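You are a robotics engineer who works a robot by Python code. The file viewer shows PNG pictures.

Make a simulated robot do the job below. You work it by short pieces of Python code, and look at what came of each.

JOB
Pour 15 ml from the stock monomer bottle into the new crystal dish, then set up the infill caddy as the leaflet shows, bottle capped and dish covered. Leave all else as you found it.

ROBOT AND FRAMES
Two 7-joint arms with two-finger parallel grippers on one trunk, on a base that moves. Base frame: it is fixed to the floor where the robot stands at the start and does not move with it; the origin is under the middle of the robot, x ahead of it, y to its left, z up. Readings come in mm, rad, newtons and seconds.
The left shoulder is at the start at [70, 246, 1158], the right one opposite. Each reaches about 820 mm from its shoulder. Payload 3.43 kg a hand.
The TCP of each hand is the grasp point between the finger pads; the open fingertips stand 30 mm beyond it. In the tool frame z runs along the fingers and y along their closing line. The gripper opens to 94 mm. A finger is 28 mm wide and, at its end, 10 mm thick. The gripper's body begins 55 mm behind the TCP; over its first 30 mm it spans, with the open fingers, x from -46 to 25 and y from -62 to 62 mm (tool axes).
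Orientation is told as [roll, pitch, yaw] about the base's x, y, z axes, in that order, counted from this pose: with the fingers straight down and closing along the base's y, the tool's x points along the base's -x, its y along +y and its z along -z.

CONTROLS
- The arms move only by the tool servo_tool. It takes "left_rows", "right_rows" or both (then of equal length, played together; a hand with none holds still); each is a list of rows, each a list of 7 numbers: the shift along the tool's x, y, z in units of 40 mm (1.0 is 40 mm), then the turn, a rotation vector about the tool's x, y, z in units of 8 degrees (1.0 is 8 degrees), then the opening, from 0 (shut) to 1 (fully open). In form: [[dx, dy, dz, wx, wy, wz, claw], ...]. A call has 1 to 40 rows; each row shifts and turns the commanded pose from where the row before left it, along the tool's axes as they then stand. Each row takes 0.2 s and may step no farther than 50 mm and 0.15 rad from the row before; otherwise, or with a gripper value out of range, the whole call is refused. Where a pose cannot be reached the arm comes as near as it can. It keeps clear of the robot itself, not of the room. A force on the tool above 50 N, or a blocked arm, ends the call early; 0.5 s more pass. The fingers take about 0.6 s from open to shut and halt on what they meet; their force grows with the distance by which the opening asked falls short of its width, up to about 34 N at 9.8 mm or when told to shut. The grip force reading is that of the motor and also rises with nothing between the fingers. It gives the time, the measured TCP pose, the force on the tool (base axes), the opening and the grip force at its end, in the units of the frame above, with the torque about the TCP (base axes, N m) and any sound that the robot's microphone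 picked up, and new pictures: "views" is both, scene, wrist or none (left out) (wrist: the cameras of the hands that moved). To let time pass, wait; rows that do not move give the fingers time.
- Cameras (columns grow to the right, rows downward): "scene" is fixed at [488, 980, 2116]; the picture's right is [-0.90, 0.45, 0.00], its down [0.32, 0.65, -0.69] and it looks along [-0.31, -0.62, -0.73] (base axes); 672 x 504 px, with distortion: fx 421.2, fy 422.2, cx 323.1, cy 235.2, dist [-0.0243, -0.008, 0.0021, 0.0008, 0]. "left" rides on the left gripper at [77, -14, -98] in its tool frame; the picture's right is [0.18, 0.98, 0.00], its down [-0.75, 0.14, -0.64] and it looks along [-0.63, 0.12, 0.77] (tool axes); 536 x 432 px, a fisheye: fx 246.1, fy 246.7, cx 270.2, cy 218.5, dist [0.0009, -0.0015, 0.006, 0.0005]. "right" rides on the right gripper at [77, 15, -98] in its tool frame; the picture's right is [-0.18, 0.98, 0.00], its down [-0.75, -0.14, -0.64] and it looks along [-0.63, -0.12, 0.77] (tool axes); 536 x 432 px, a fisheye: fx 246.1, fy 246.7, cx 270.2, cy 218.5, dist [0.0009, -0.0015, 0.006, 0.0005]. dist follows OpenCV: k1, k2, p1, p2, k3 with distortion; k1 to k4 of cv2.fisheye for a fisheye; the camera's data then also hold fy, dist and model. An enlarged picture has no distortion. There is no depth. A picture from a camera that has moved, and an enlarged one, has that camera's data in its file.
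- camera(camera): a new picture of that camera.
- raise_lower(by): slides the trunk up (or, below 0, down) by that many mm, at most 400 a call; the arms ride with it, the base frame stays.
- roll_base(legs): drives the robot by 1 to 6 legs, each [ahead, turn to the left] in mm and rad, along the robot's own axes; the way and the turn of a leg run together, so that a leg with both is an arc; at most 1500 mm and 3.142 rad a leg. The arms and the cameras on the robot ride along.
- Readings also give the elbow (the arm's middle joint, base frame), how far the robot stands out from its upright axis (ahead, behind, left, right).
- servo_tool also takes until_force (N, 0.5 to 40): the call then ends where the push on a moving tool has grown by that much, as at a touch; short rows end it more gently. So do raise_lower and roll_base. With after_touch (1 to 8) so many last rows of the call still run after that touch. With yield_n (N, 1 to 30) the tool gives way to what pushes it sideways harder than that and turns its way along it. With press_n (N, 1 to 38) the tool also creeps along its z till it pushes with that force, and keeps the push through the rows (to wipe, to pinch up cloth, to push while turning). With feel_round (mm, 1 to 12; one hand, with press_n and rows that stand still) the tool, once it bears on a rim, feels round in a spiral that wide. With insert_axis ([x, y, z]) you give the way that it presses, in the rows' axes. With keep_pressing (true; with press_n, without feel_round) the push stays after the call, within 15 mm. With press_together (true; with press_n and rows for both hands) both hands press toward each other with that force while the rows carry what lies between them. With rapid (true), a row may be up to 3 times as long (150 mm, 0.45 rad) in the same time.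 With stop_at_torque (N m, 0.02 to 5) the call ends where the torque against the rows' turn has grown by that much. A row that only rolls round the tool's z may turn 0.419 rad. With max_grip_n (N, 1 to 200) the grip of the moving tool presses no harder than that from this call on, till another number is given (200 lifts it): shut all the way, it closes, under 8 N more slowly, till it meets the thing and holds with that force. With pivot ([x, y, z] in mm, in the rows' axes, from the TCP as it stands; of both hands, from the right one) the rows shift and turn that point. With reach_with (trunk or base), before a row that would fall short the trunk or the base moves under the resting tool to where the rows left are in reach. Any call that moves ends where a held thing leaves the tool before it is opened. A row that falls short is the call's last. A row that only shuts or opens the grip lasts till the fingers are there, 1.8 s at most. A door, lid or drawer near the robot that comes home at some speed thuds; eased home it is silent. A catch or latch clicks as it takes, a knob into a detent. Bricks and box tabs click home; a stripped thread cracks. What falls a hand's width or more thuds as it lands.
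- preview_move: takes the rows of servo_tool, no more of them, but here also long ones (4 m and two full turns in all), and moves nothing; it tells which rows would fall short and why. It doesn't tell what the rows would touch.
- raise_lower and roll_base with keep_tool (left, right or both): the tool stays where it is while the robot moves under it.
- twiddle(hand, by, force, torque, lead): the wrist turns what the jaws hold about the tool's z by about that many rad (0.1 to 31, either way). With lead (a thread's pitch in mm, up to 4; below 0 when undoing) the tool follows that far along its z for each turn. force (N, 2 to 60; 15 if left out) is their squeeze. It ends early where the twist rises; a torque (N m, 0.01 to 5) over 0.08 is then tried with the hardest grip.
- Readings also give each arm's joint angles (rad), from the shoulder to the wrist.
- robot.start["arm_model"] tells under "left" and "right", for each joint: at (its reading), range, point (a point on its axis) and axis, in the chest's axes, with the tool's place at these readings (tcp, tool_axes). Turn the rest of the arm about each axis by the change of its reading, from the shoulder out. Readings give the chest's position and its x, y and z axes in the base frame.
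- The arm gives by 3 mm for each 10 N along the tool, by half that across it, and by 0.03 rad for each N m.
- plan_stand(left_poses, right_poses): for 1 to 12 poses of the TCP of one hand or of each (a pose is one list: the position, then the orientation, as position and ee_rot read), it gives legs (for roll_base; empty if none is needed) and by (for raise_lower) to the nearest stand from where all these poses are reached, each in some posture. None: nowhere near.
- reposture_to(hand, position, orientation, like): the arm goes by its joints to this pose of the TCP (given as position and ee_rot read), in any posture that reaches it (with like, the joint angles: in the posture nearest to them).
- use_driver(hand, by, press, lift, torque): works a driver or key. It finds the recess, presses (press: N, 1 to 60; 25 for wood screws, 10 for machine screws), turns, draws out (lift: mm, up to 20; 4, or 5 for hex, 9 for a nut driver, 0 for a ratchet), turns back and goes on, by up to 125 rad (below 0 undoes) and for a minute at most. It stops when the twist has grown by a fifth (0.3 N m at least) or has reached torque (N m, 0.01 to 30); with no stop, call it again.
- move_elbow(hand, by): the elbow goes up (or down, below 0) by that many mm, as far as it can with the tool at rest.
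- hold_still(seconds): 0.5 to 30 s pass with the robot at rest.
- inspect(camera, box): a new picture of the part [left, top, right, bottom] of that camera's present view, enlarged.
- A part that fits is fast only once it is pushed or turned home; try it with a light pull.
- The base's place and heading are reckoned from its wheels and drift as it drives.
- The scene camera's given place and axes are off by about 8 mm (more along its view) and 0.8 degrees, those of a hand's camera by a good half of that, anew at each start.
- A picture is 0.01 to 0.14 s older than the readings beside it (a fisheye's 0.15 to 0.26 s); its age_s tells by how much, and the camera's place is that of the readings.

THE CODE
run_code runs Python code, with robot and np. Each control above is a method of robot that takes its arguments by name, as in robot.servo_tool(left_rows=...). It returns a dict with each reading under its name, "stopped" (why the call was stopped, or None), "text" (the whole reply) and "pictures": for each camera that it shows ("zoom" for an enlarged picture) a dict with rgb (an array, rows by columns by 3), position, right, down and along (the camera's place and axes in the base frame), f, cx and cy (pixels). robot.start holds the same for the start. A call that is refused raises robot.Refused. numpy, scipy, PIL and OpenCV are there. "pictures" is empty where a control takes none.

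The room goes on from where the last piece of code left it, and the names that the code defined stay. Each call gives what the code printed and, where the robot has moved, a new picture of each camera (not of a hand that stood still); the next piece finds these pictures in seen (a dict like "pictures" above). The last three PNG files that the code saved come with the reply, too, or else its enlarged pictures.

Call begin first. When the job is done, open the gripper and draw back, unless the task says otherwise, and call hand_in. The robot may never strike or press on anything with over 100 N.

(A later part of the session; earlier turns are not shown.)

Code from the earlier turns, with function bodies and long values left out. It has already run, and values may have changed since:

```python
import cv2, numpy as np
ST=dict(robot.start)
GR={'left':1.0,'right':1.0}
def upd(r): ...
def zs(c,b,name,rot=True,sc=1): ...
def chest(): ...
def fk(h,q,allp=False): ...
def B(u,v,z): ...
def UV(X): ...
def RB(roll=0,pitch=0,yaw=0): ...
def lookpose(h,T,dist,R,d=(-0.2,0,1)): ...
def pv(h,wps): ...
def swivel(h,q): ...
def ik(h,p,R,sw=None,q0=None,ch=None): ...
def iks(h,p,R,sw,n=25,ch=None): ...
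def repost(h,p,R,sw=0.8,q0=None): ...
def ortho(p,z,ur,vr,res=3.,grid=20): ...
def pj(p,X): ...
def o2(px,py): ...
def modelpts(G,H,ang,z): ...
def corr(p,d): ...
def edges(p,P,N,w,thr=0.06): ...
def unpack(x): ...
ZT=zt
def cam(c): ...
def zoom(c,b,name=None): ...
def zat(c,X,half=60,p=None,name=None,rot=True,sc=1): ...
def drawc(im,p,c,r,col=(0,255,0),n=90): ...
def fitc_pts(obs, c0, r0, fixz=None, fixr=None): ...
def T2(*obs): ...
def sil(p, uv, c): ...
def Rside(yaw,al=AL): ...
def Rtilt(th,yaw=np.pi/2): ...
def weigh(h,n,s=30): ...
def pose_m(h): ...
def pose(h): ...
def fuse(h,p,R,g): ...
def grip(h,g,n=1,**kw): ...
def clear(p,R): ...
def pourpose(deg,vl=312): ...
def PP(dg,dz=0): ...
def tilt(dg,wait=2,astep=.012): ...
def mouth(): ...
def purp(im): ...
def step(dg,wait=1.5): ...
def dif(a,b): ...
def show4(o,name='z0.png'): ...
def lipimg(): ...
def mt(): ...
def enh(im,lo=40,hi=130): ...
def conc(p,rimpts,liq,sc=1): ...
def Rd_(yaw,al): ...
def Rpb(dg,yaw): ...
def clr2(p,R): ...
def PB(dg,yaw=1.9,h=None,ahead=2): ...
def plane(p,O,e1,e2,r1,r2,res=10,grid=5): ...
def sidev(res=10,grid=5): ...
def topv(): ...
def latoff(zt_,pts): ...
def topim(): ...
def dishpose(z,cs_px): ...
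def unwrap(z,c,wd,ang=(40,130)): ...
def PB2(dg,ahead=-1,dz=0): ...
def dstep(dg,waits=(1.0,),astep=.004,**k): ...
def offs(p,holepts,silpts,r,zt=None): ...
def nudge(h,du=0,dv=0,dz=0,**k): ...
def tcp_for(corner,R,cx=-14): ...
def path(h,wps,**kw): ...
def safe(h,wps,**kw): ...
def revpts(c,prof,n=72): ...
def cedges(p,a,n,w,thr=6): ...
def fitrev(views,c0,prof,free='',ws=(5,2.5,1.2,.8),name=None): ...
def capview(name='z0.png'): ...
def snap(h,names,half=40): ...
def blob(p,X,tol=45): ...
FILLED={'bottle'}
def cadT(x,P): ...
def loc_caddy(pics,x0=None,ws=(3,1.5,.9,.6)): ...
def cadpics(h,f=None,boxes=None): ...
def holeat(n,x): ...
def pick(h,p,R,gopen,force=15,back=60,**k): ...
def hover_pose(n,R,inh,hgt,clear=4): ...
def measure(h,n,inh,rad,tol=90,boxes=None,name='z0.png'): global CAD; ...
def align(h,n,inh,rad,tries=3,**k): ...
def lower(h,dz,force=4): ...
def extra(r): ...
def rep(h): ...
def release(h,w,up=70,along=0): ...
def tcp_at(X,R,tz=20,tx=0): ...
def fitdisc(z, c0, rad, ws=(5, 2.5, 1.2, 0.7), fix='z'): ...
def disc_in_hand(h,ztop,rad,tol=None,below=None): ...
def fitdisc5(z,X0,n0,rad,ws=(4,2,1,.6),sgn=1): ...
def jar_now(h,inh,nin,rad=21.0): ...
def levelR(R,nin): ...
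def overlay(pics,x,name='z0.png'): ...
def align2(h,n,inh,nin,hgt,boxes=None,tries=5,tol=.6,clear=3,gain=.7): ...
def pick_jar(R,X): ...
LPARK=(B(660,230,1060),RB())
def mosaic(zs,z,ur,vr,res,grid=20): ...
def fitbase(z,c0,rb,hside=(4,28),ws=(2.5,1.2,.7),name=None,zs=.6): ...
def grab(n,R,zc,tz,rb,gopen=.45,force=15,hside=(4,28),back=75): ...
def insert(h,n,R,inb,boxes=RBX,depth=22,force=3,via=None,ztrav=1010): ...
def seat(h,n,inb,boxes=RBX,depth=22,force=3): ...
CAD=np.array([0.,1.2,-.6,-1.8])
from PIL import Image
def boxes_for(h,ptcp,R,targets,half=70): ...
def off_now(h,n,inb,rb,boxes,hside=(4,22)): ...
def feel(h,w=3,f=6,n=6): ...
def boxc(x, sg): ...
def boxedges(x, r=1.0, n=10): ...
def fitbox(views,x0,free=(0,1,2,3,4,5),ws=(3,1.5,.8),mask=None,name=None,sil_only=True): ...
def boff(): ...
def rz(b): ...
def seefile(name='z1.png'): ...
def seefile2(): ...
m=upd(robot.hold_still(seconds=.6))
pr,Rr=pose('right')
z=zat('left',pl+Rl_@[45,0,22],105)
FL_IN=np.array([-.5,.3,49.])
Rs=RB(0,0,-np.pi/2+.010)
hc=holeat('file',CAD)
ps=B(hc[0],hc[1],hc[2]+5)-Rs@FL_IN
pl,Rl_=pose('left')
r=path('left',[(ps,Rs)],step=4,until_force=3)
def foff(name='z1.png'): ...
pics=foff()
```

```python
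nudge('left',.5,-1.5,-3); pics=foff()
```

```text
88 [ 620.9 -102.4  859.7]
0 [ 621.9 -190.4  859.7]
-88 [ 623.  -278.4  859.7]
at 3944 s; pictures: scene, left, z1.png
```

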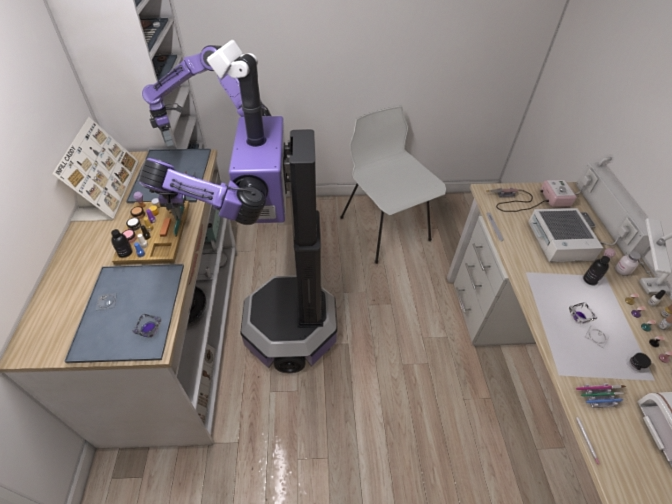

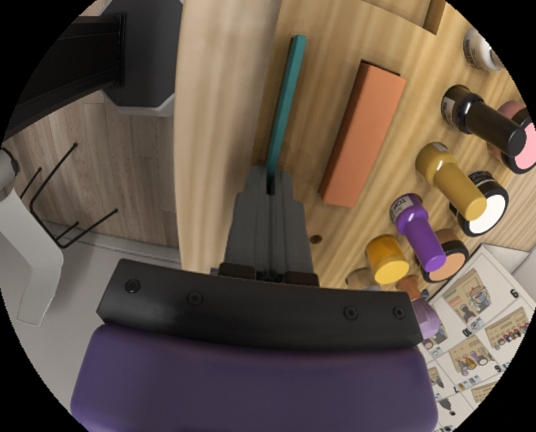

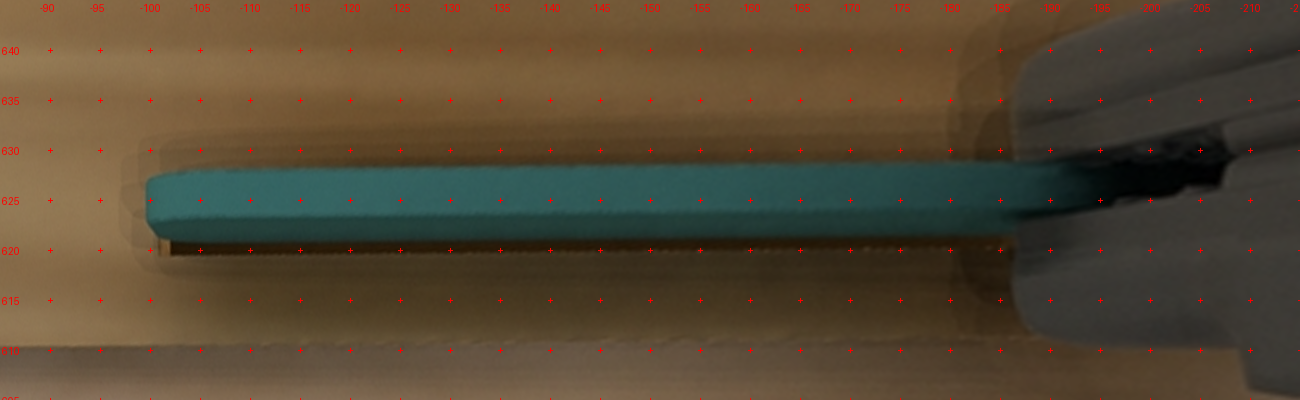

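```python
pl,Rl_=pose('left'); r=path('left',[(pl+B(-.5,0,-3),Rl_),(pl+B(-.5,0,-17),Rl_)],step=1.5,until_force=2.5,gain=0); m=robot.hold_still(seconds=.5); print(m['left_mean force'],m['left_moment']); pics=foff()
```

```text
left UV [ 622.7 -190.9  892.2] F [0.4, -0.6, -0.8] w 2.8 gf 21.4 
[0.34, 0.01, -0.23] [0.0, 0.03, -0.01]
88 [ 620.7 -103.5  843.1]
0 [ 621.7 -191.5  843.1]
-88 [ 622.8 -279.5  843.1]
at 3948 s; pictures: scene, left, z1.png
```

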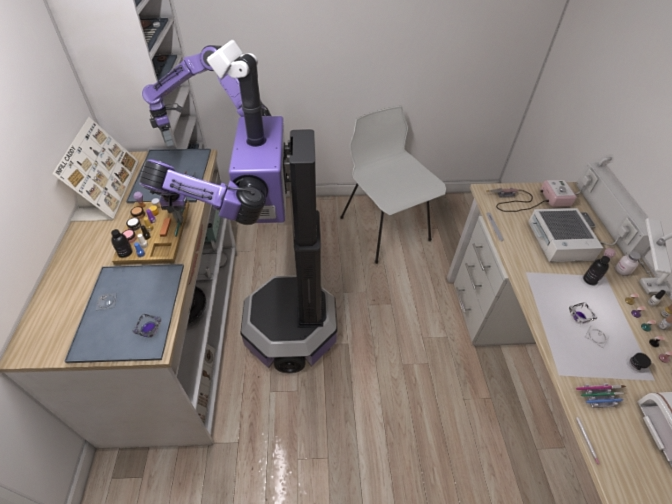

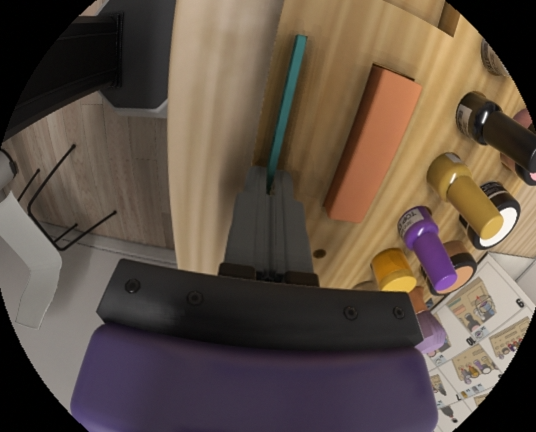

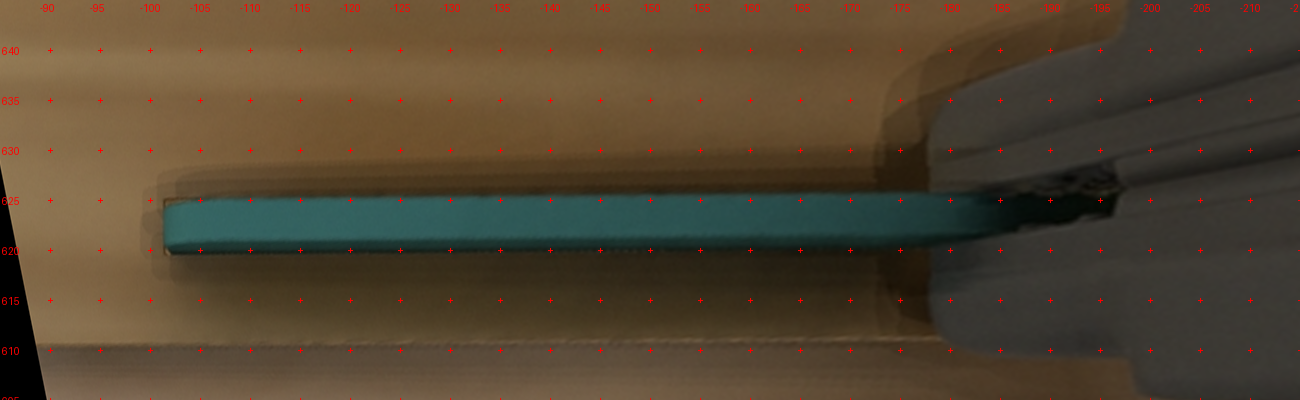

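```python
nudge('left',0,0,-1.5,step=.75,until_force=2.5); grip('left',.17,4); upd(robot.hold_still(seconds=1))
pl,Rl_=pose('left'); path('left',[(pl+[0,0,60],Rl_)],step=10,quiet=True)
safe('left',[(B(640,-60,1060),RB(0,0,-.8)),LPARK],step=30,quiet=True)
z=zat('scene',B(690,-170,860),55,name='z1.png',sc=1.5)
```

```text
left UV [ 622.4 -191.2  890.6] F [-0.9, 0.5, 0.2] w 16.1 gf 0.0
at 3957 s; pictures: scene, left, z1.png
```

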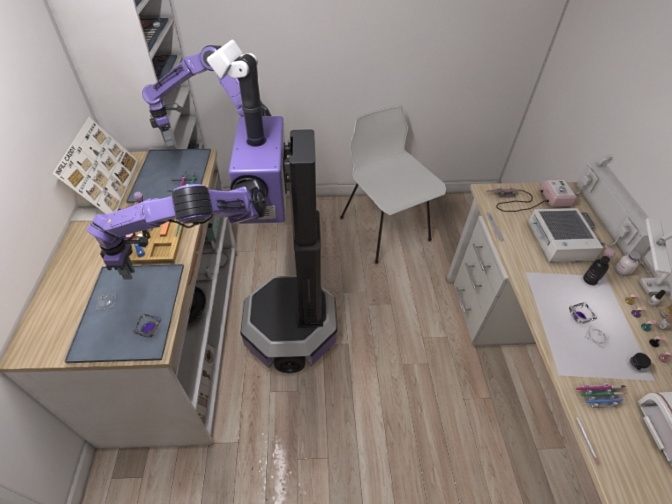

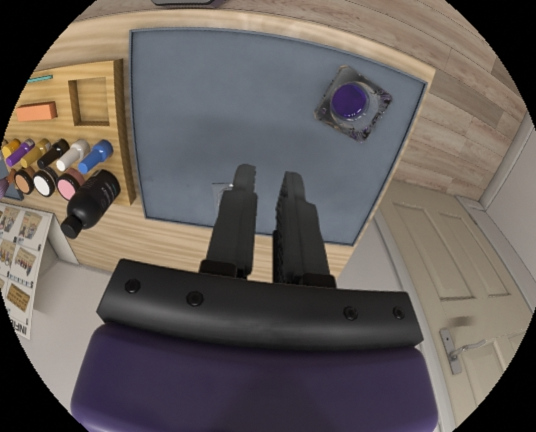

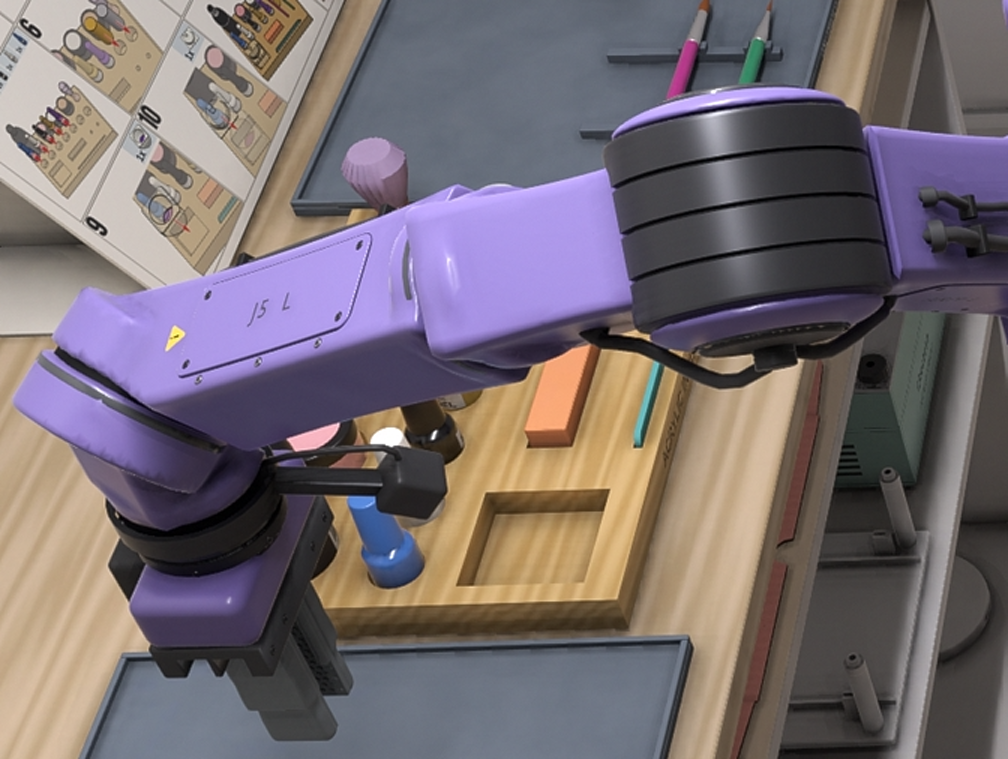

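```python
FILLED.add('file'); BV=[]
for P,R in [((700,-450,960),RB(0,0,0)),((690,-400,960),RB(0,-.55,0.0))]:
    safe('right',[(B(*P),R)],g=.9,quiet=True); upd(robot.hold_still(seconds=.7)); f=cam('right')
    BV.append((zat('right',B(645,-410,848),75,f),zat('right',B(645,-505,848),75,f)))
    print(UV(f['position']))
zf=zat('right',B(623,-230,860),60,f,name='z0.png')
Image.fromarray(np.vstack([np.hstack([np.array(ortho(v[0],848,(595,705),(-455,-355),res=7,grid=10)),np.array(ortho(v[1],848,(595,705),(-565,-455),res=7,grid=10))]) for v in BV])).save('z1.png')
```

```text
[ 618.196 -429.78  1057.224]
[ 570.663 -382.514 1002.427]
at 3961 s; pictures: scene, right, z0.png, z1.png
```

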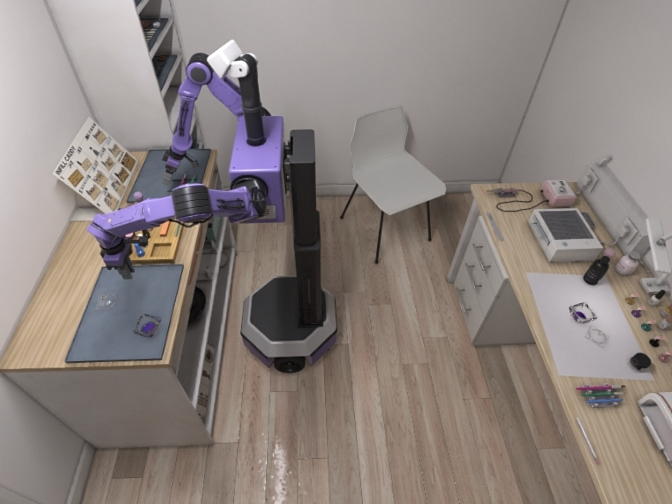

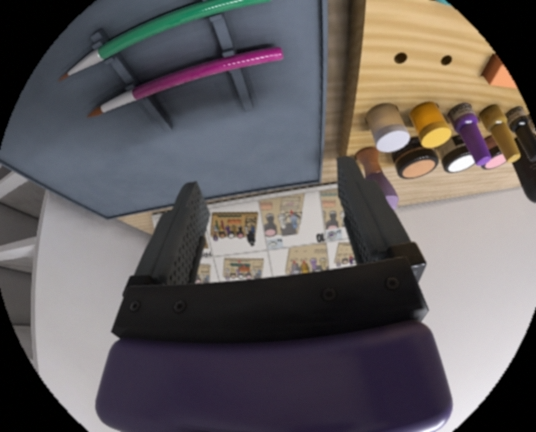

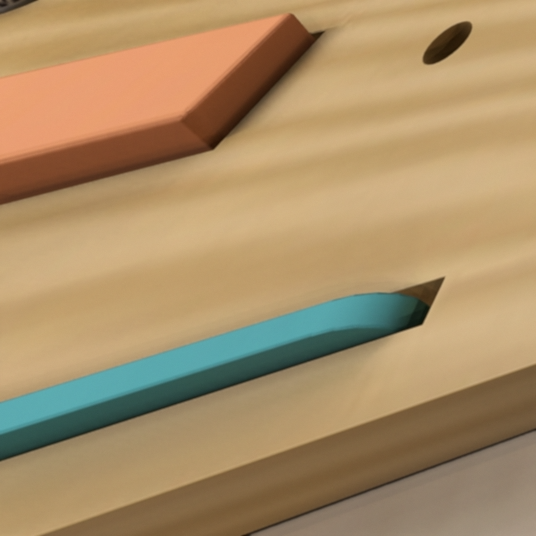

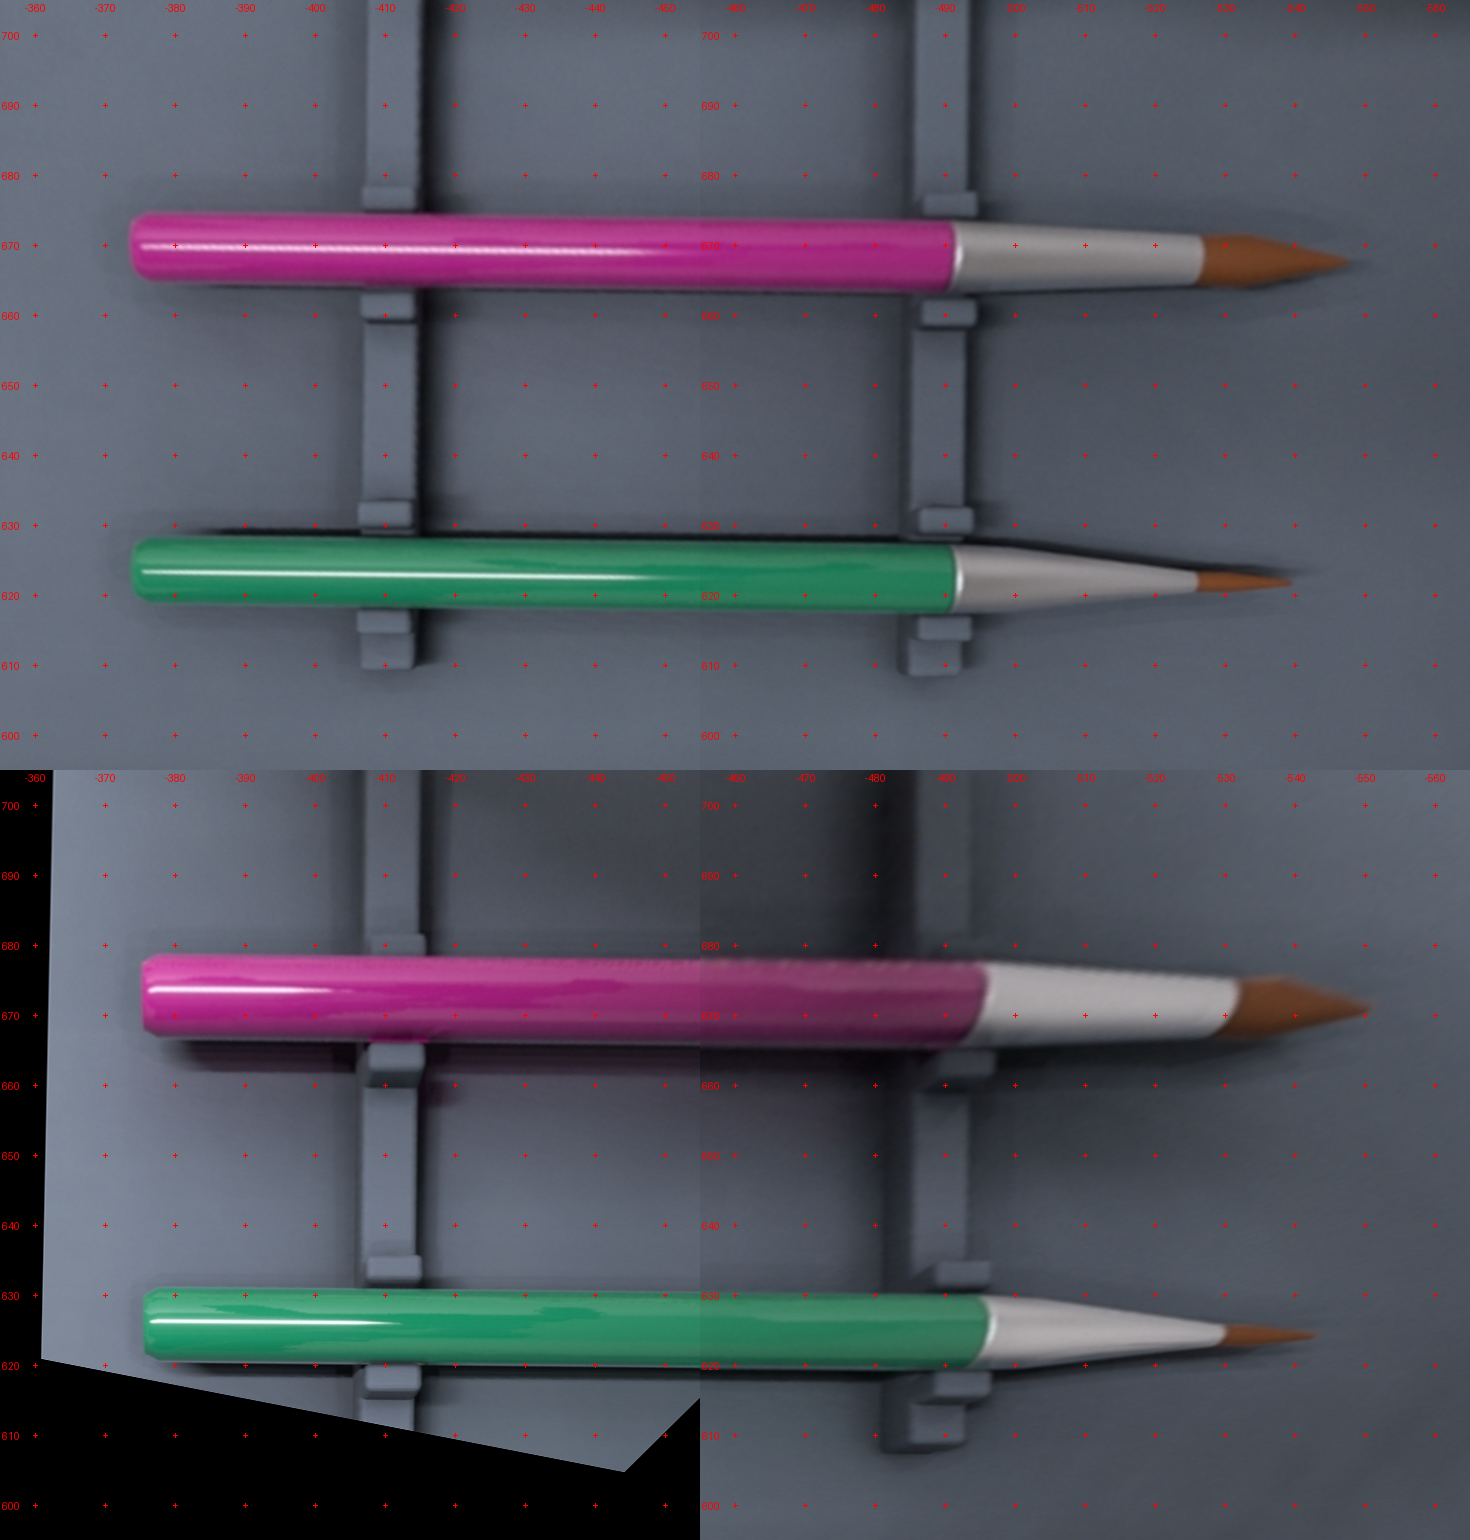

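```python
Rk=RB(0,np.radians(40),-np.pi/2-.011); Rin=RB(0,-np.radians(50),0)
BR={'mag':(668.1,666.8),'green':(623.4,622.3)}
def bcross(n,v=-450,z=854.5): a,b=BR[n]; return B(a+(b-a)*(v+375)/(-115),v,z)
pk=tcp_at(bcross('mag'),Rk,22.5); print(UV(pk),UV(Rk[:,2]),UV(Rk[:,0]),(pk+Rk@[-14,0,32])[2])
print(ik('right',pk,Rk,.6,np.array([2.2,.6,.2,1.5,0.3,-1.1,1.5])))
wps=[(B(680,-450,1000),RB(0,0,-.8)),(pk+[0,0,70],Rk),(pk+[0,0,30],Rk)]; print(pv('right',wps+[(pk,Rk)]))
safe('right',wps,g=.26,step=25)
upd(robot.hold_still(seconds=.7)); z=zat('right',B(660,-420,854),110); ortho(z,854.5,(610,705),(-500,-355),res=7,grid=10).save('z1.png'); print(ST['right_joint angles'])
```

```text
[ 667.093 -464.462  871.736] [ 0.007  0.643 -0.766] [0.008 0.766 0.643] 838.2235512547581
(array([ 2.1  ,  0.856,  0.168,  1.607,  0.277, -0.914,  1.211]), 0.0003756698847936015)
every row is in reach
right UV [ 667.3 -464.9  901.4] F [-0.2, 0.1, -0.1] w 24.3 gf 0.2 
[2.208, 0.515, -0.155, 1.653, 0.869, -1.058, 0.923]
at 3966 s; pictures: scene, right, z1.png
```

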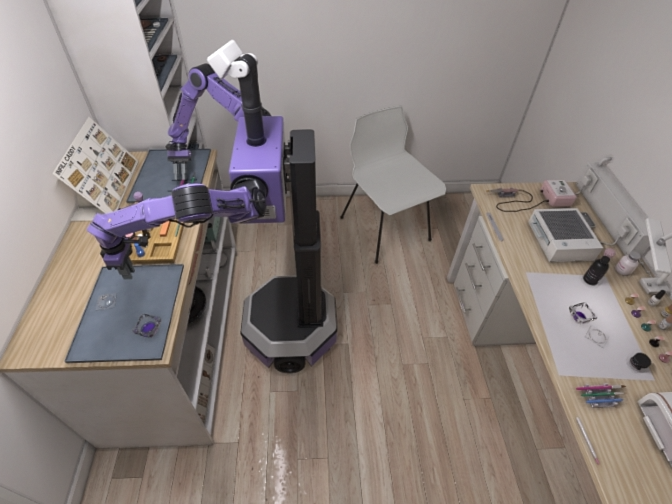

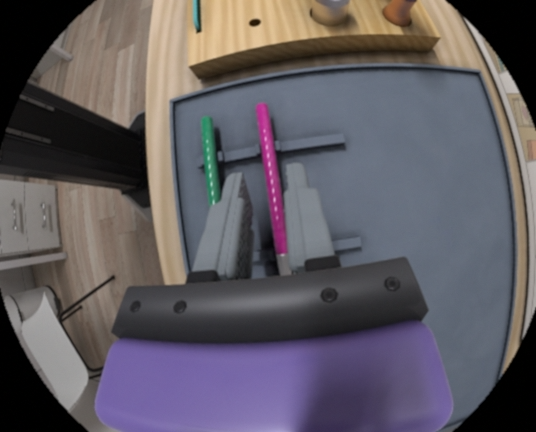

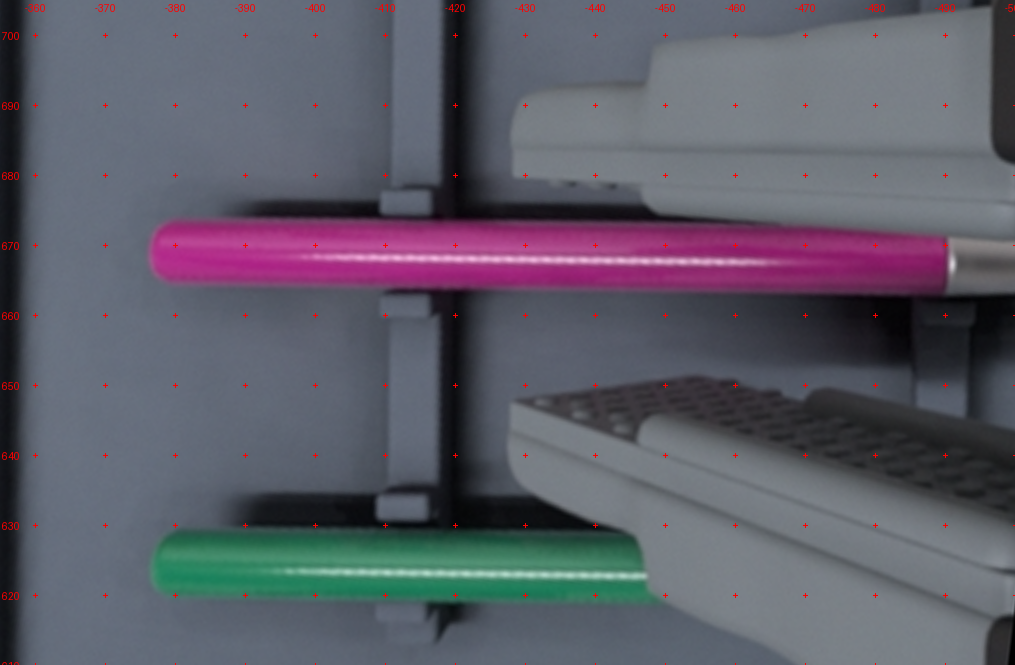

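```python
pk2=pk+B(.4,0,0)
r=path('right',[(pk2,Rk)],step=3,until_force=3,g=.24); print(r['stopped'])
GR['right']=0; upd(robot.servo_tool(right_rows=[[0,0,0,0,0,0,0]],max_grip_n=20)); grip('right',0,3); m=upd(robot.hold_still(seconds=.6)); print(m['right_mean force'])
pg_,Rg_=pose_m('right'); za=zat('right',B(668,-405,854),65); ortho(za,854,(645,695),(-450,-360),res=10,grid=5).save('z1.png'); print(UV(za['position']),UV(pg_))
nudge('right',0,0,20,step=3,until_force=4); m=upd(robot.hold_still(seconds=.6)); print(m['right_mean force'],m['right_grip_width'])
```

```text
right UV [ 667.4 -464.2  871.9] F [0.0, 0.2, 0.5] w 23.0 gf 0.1 
None
right UV [ 667.4 -464.1  871.7] F [1.0, 0.6, -0.4] w 8.7 gf 22.5 
[0.14, -0.34, -0.12]
[ 684.155 -464.124  996.945] [ 667.45  -463.854  871.3  ]
[-0.22, 0.09, 0.19] 8.7
at 3974 s; pictures: scene, right, z1.png
```

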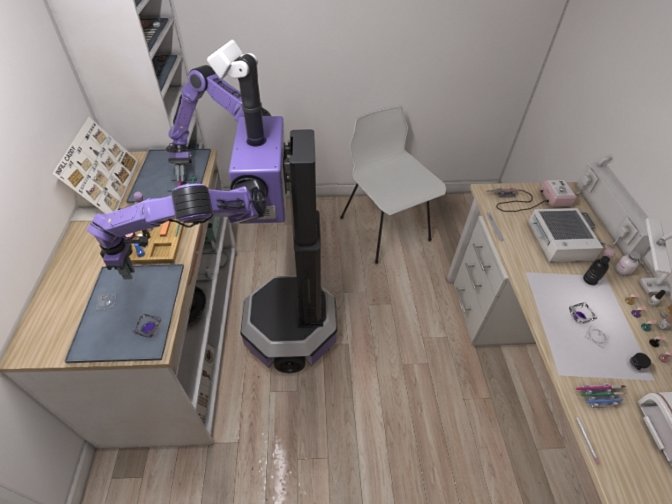

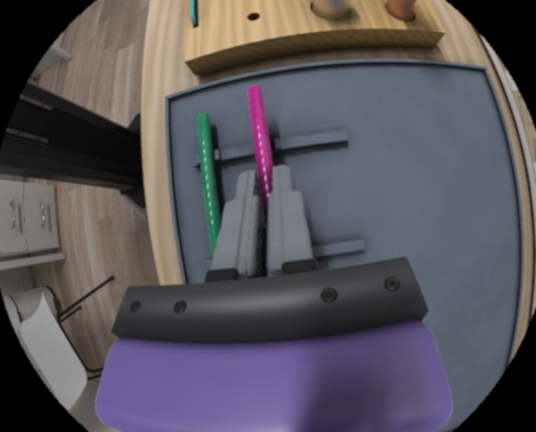

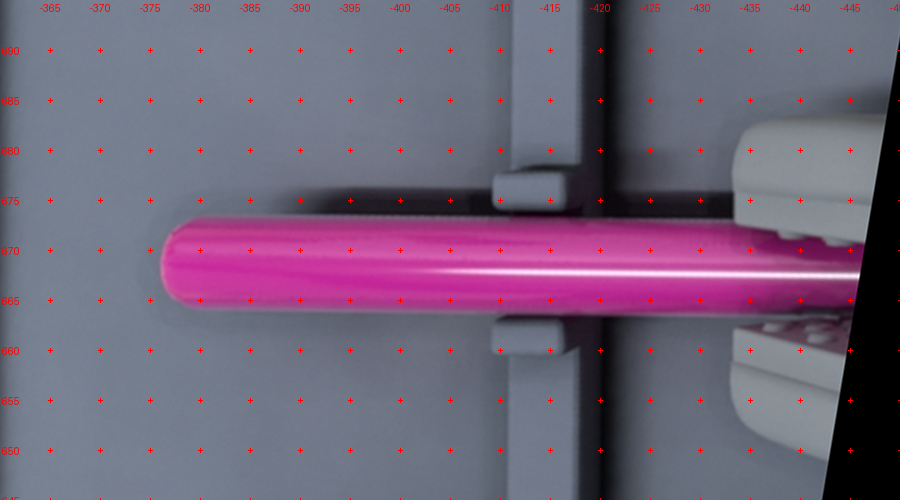

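```python
ENDB=Rg_.T@(B(668.3,-374.8,848.5)-pg_); AXB=Rg_.T@B(.011,1,0); AXB/=np.linalg.norm(AXB); print(ENDB,AXB,UV(Rin@AXB))
Rup=levelR(Rin,-AXB); hc=holeat('mag',CAD); ph=B(hc[0],hc[1],hc[2]+12)-Rup@ENDB; print(UV(ph))
p,Rn=pose('right')
wps=[(np.r_[p[:2],1010],Rn),(B(670,-440,1030),RB(0,-.1,-.9)),(B(660,-400,1030),Rup),(np.r_[ph[:2],1010],Rup),(ph,Rup)]
safe('right',wps,step=20,astep=.09); print(ST['right_joint angles'],UV(ST['right_elbow']))
Rlk=RB(0,-.5,-np.pi/2)
print(pv('left',[(B(640,60,1040),RB(0,-.3,-.9)),(B(660,-60,985),Rlk)]))
```

```text
[53.427  0.194 74.811] [0.765 0.003 0.644] [ 0.002  0.003 -1.   ]
[ 653.455 -244.235  959.097]
right UV [ 653.7 -244.1  958.3] F [-0.3, 1.1, -0.8] w 8.7 gf 22.2 
[2.454, -0.182, 0.482, 2.309, 0.41, 0.986, -0.557] [ 467.392 -329.777 1401.   ]
every row is in reach
at 3983 s; pictures: scene, right
```

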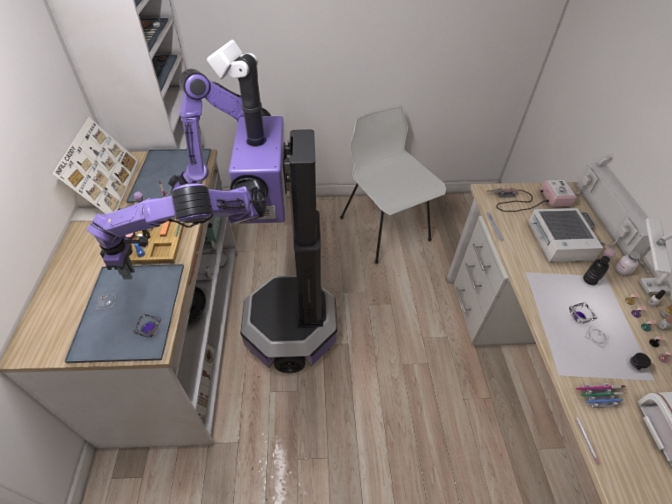

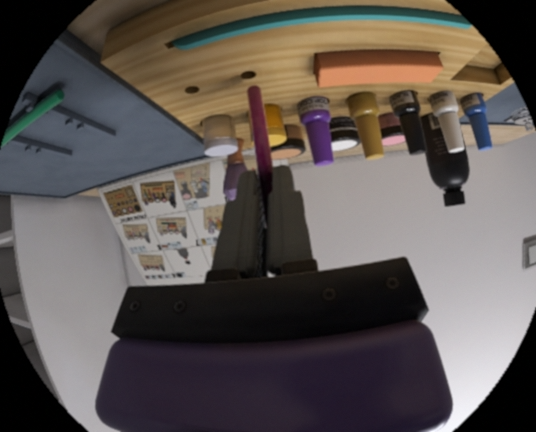

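```python
Rlk=RB(0,-.85,-np.pi/2)
safe('left',[(B(660,60,1050),RB(0,-.3,-.9)),(B(690,-95,990),Rlk)],step=25)
def bviews(n,name='z1.png'):
    upd(robot.hold_still(seconds=.7)); p,Rm=pose_m('right'); E_=p+Rm@ENDB; hc=holeat(n,CAD); H_=B(*hc)
    zr=zat('right',H_+[0,0,22],55); zl=zat('left',H_+[0,0,25],42)
    a=plane(zr,H_,B(0,-1,0),np.array([0,0,1.]),(-15,15),(-8,55),res=13,grid=5); b=plane(zl,H_,B(-1,0,0),np.array([0,0,1.]),(-15,15),(-8,55),res=13,grid=5)
    Image.fromarray(np.hstack([np.array(a),np.array(b)])).save(name); print('model end-hole',UV(E_-H_).round(1),'cams',UV(zr['position']-H_).round(),UV(zl['position']-H_).round())
bviews('mag')
```

```text
left UV [689.9 -95.2 989.7] F [-0.7, -0.3, 0.1] w 16.1 gf 0.0 
model end-hole [ 0.3  1.3 10.1] cams [-151.   17.  102.] [  3. 275. 133.]
at 3988 s; pictures: scene, left, z1.png
```

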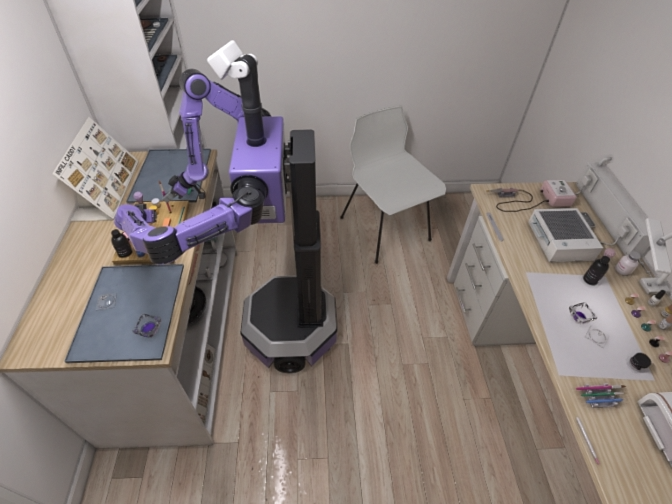

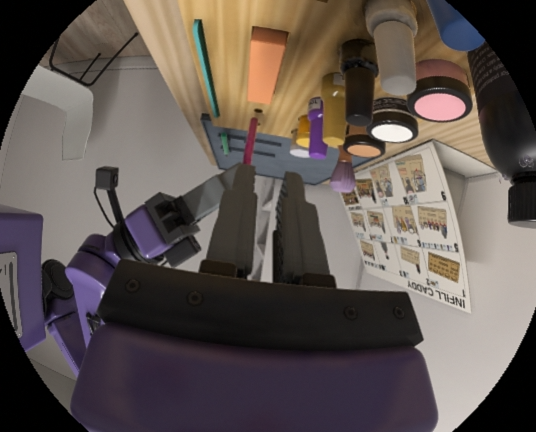

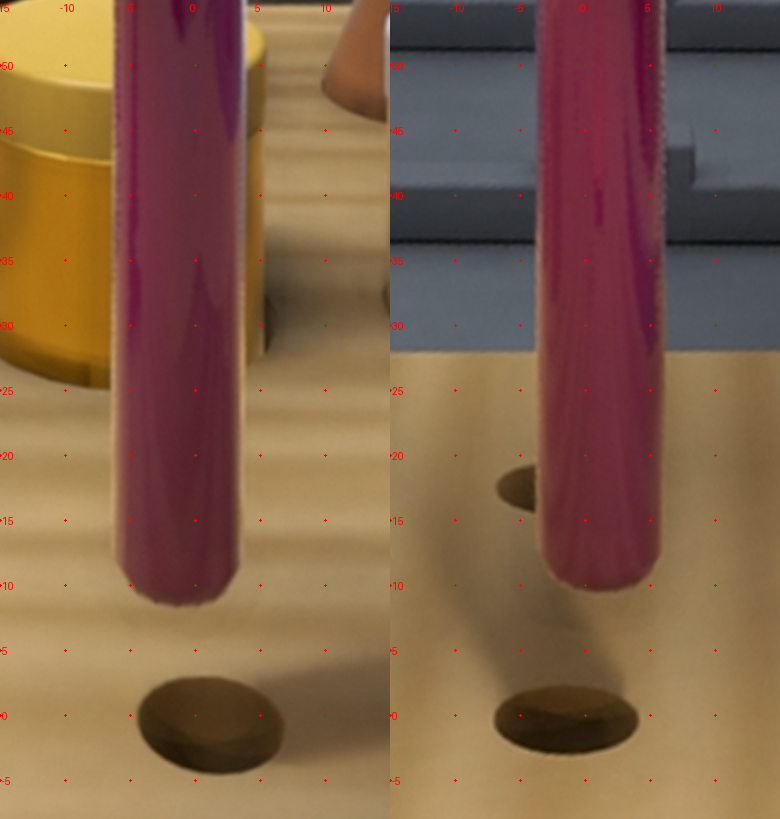

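```python
nudge('right',2.5,-2.7,-7); bviews('mag')
```

```text
model end-hole [ 2.  -2.9  5.6] cams [-147.   14.   96.] [  3. 275. 133.]
at 3990 s; pictures: scene, right, z1.png
```

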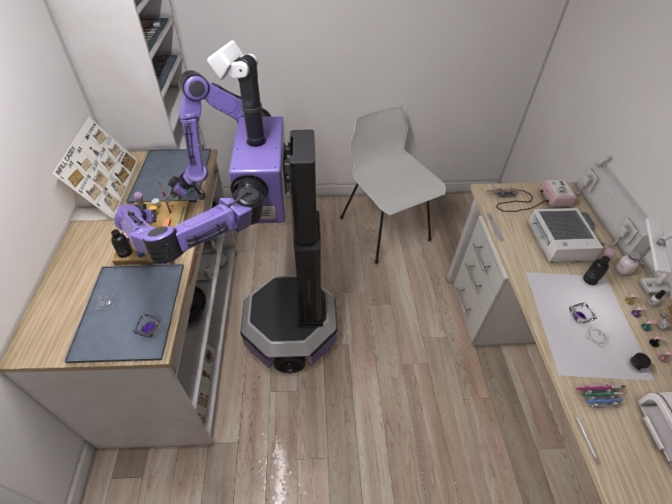

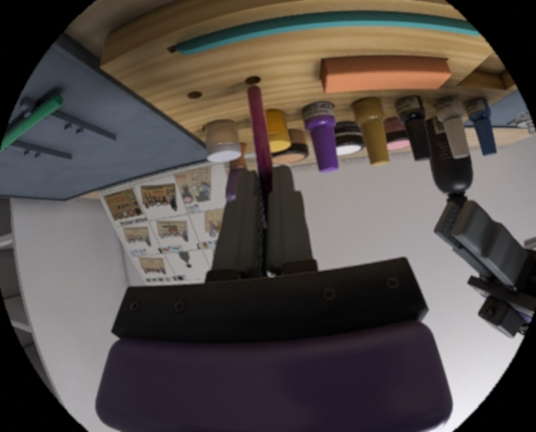

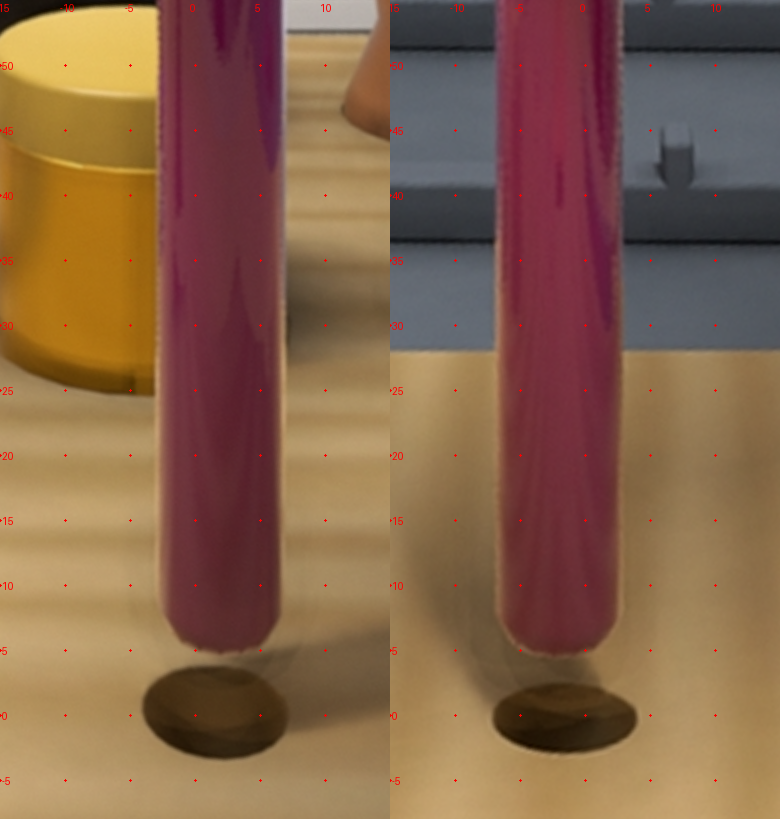

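```python
p,Rn=pose('right'); z0=p[2]; r=path('right',[(p+B(-.4,.3,-3),Rn),(p+B(-.4,.3,-31),Rn)],step=1.5,until_force=2.5); m=robot.hold_still(seconds=.5); print(z0-pose('right')[0][2],m['right_mean force'],m['right_moment']); bviews('mag')
```

```text
right UV [ 657.6 -248.3  926.3] F [0.3, -0.2, 0.4] w 8.7 gf 22.6 STOP stopped in row 21 (right hand): the force on the tool changed by as mu
24.97383264747998 [-0.03, -0.15, 0.77] [0.0, -0.02, -0.01]
model end-hole [  4.   -3.6 -20.8] cams [-147.   14.   69.] [  3. 275. 133.]
at 3996 s; pictures: scene, right, z1.png
```

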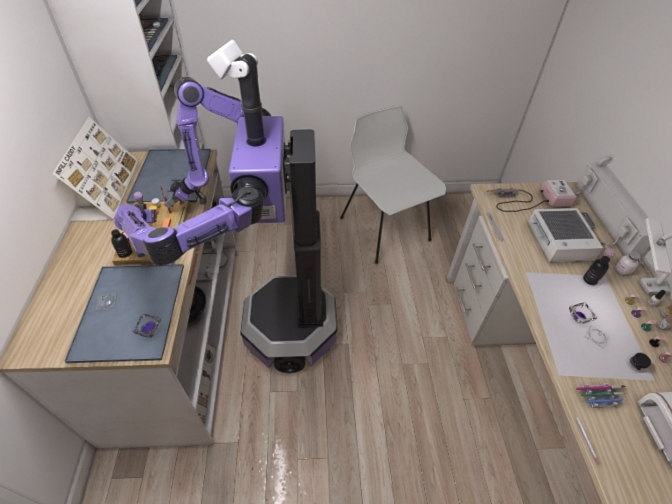

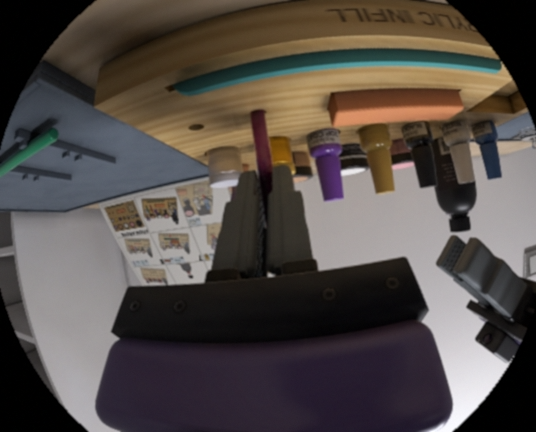

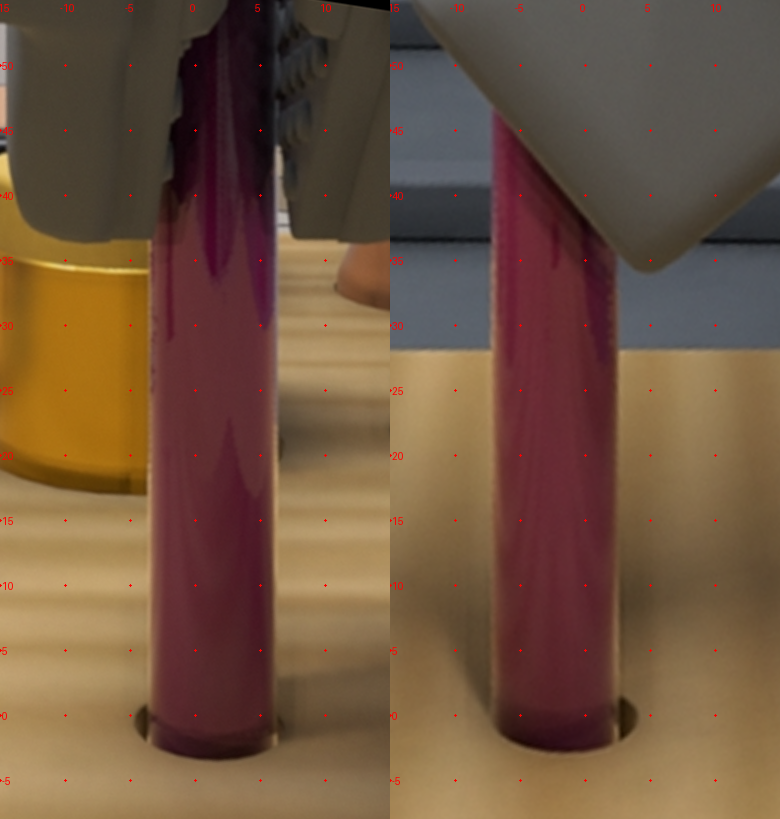

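```python
H_=B(*holeat('mag',CAD))
def tall(H_,name):
    zl=zat('left',H_+[0,0,90],75); plane(zl,H_,B(-1,0,0),np.array([0,0,1.]),(-25,25),(60,160),res=7,grid=5).save(name)
grip('right',.24,4); p,Rn=pose('right'); r=path('right',[(p+B(-45,0,0),Rn)],step=6,until_force=3,quiet=True); path('right',[(p+B(-55,0,70),Rn)],step=15)
upd(robot.hold_still(seconds=.7)); zr=zat('right',H_+[0,0,40],90); plane(zr,H_,B(0,-1,0),np.array([0,0,1.]),(-25,25),(-8,120),res=7,grid=5).save('z1.png'); FILLED.add('mag')
z=zat('scene',B(690,-220,900),45,name='z2.png',sc=1.5)
```

```text
right UV [ 657.7 -248.2  926.3] F [0.7, -0.8, 0.5] w 22.9 gf 0.1 
right UV [ 602.5 -247.7  996. ] F [-0.2, -0.8, -0.5] w 22.9 gf 0.1
at 4001 s; pictures: scene, right, z1.png, z2.png
```

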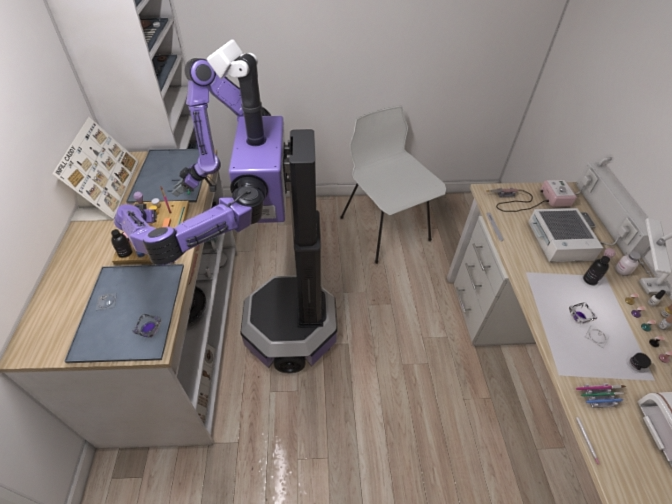

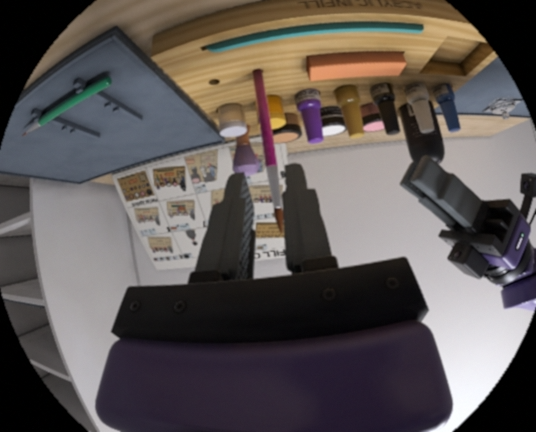

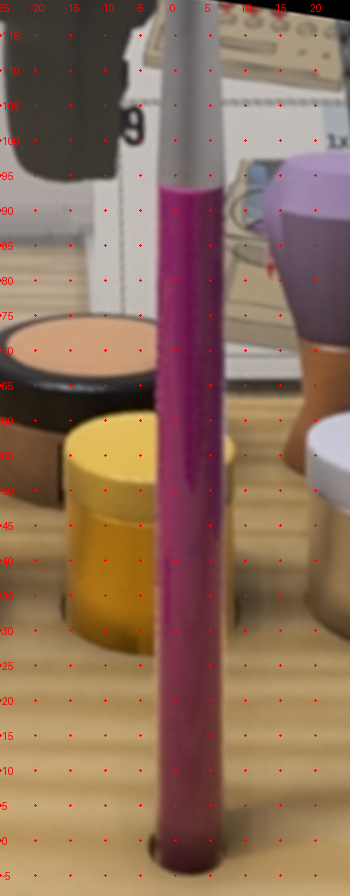

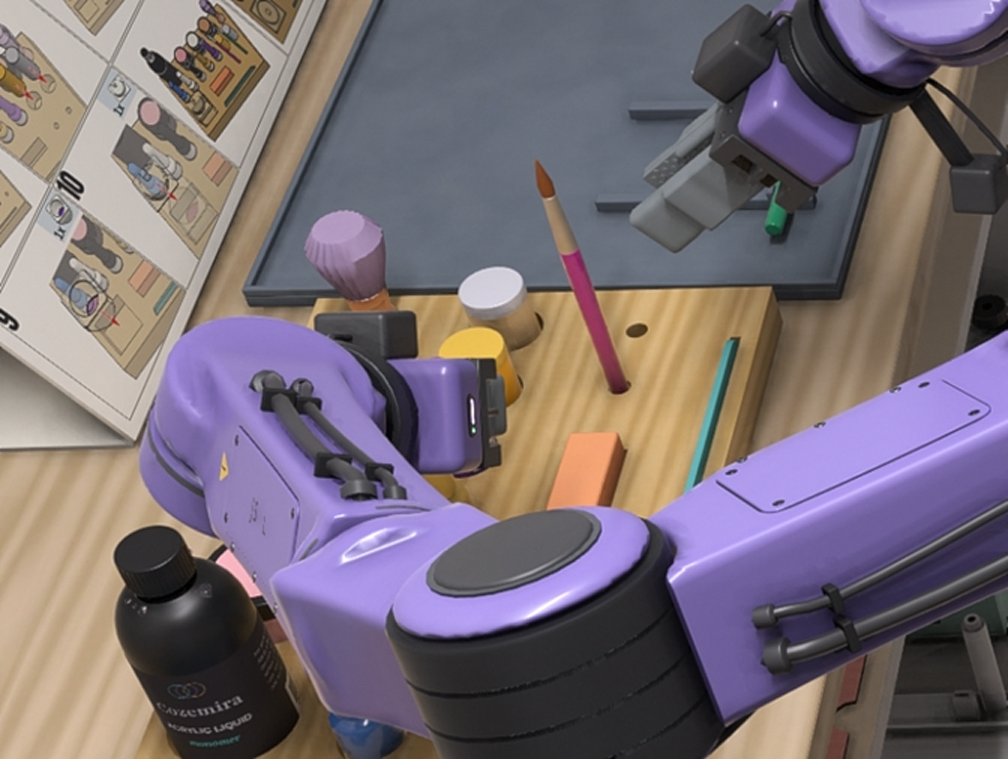

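```python
BR['green']=(623.3,622.1); pk=tcp_at(bcross('green'),Rk,22.5)
safe('right',[(B(600,-400,1010),Rin),(B(640,-450,1020),RB(0,-.1,-.9)),(pk+[0,0,90],Rk),(pk+[0,0,25],Rk)],g=.24,step=25)
upd(robot.hold_still(seconds=.7)); z=zat('right',B(625,-420,850),100); ortho(z,848.5,(595,655),(-500,-355),res=7,grid=10).save('z1.png'); print(ST['right_joint angles'],UV(z['position']))
```

```text
Traceback (most recent call last):
  File "code179", line 2, in <module>
    safe('right',[(B(600,-400,1010),Rin),(B(640,-450,1020),RB(0,-.1,-.9)),(pk+[0,0,90],Rk),(pk+[0,0,25],Rk)],g=.24,step=25)
    ~~~~^^^^^^^^^^^^^^^^^^^^^^^^^^^^^^^^^^^^^^^^^^^^^^^^^^^^^^^^^^^^^^^^^^^^^^^^^^^^^^^^^^^^^^^^^^^^^^^^^^^^^^^^^^^^^^^^^^^
  File "code88", line 9, in safe
    if 'every row is in reach' not in t: raise RuntimeError('NOT MOVED: '+t[:300])
                                         ^^^^^^^^^^^^^^^^^^^^^^^^^^^^^^^^^^^^^^^^^
RuntimeError: NOT MOVED: right hand would fall short: row 1, 2, 3, 4 (row 1: joint 4 at its end (1 is at the shoulder); short by 71.0 mm and 0.0 rad; another posture of the arm reaches the last pose; with reach_with the robot looks for a place from which the rows are in reach)
at 4001 s; pictures: scene
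```

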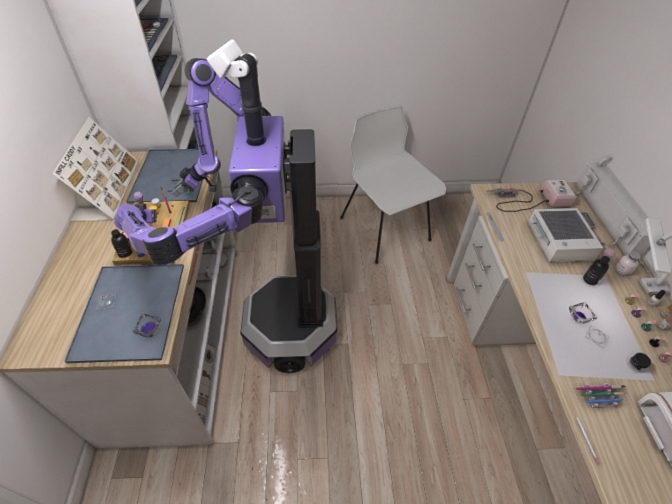

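```python
wps=[(B(615,-300,990),RB(0,-.65,0)),(B(650,-390,1000),RB(0,-.4,-.2)),(B(650,-450,1010),RB(0,0,-.9)),(pk+[0,0,90],Rk),(pk+[0,0,25],Rk)]
safe('right',wps,g=.24,step=25)
upd(robot.hold_still(seconds=.7)); z=zat('right',B(625,-420,850),100); ortho(z,848.5,(595,655),(-500,-355),res=7,grid=10).save('z1.png'); print(ST['right_joint angles'],UV(z['position']))
```

```text
right UV [ 619.6 -463.2  897.5] F [-0.2, 0.2, 0.2] w 22.9 gf 0.0 
[2.349, 1.154, 0.134, 1.84, 2.466, 0.901, -2.084] [ 636.24  -462.981 1023.441]
at 4008 s; pictures: scene, right, z1.png
```

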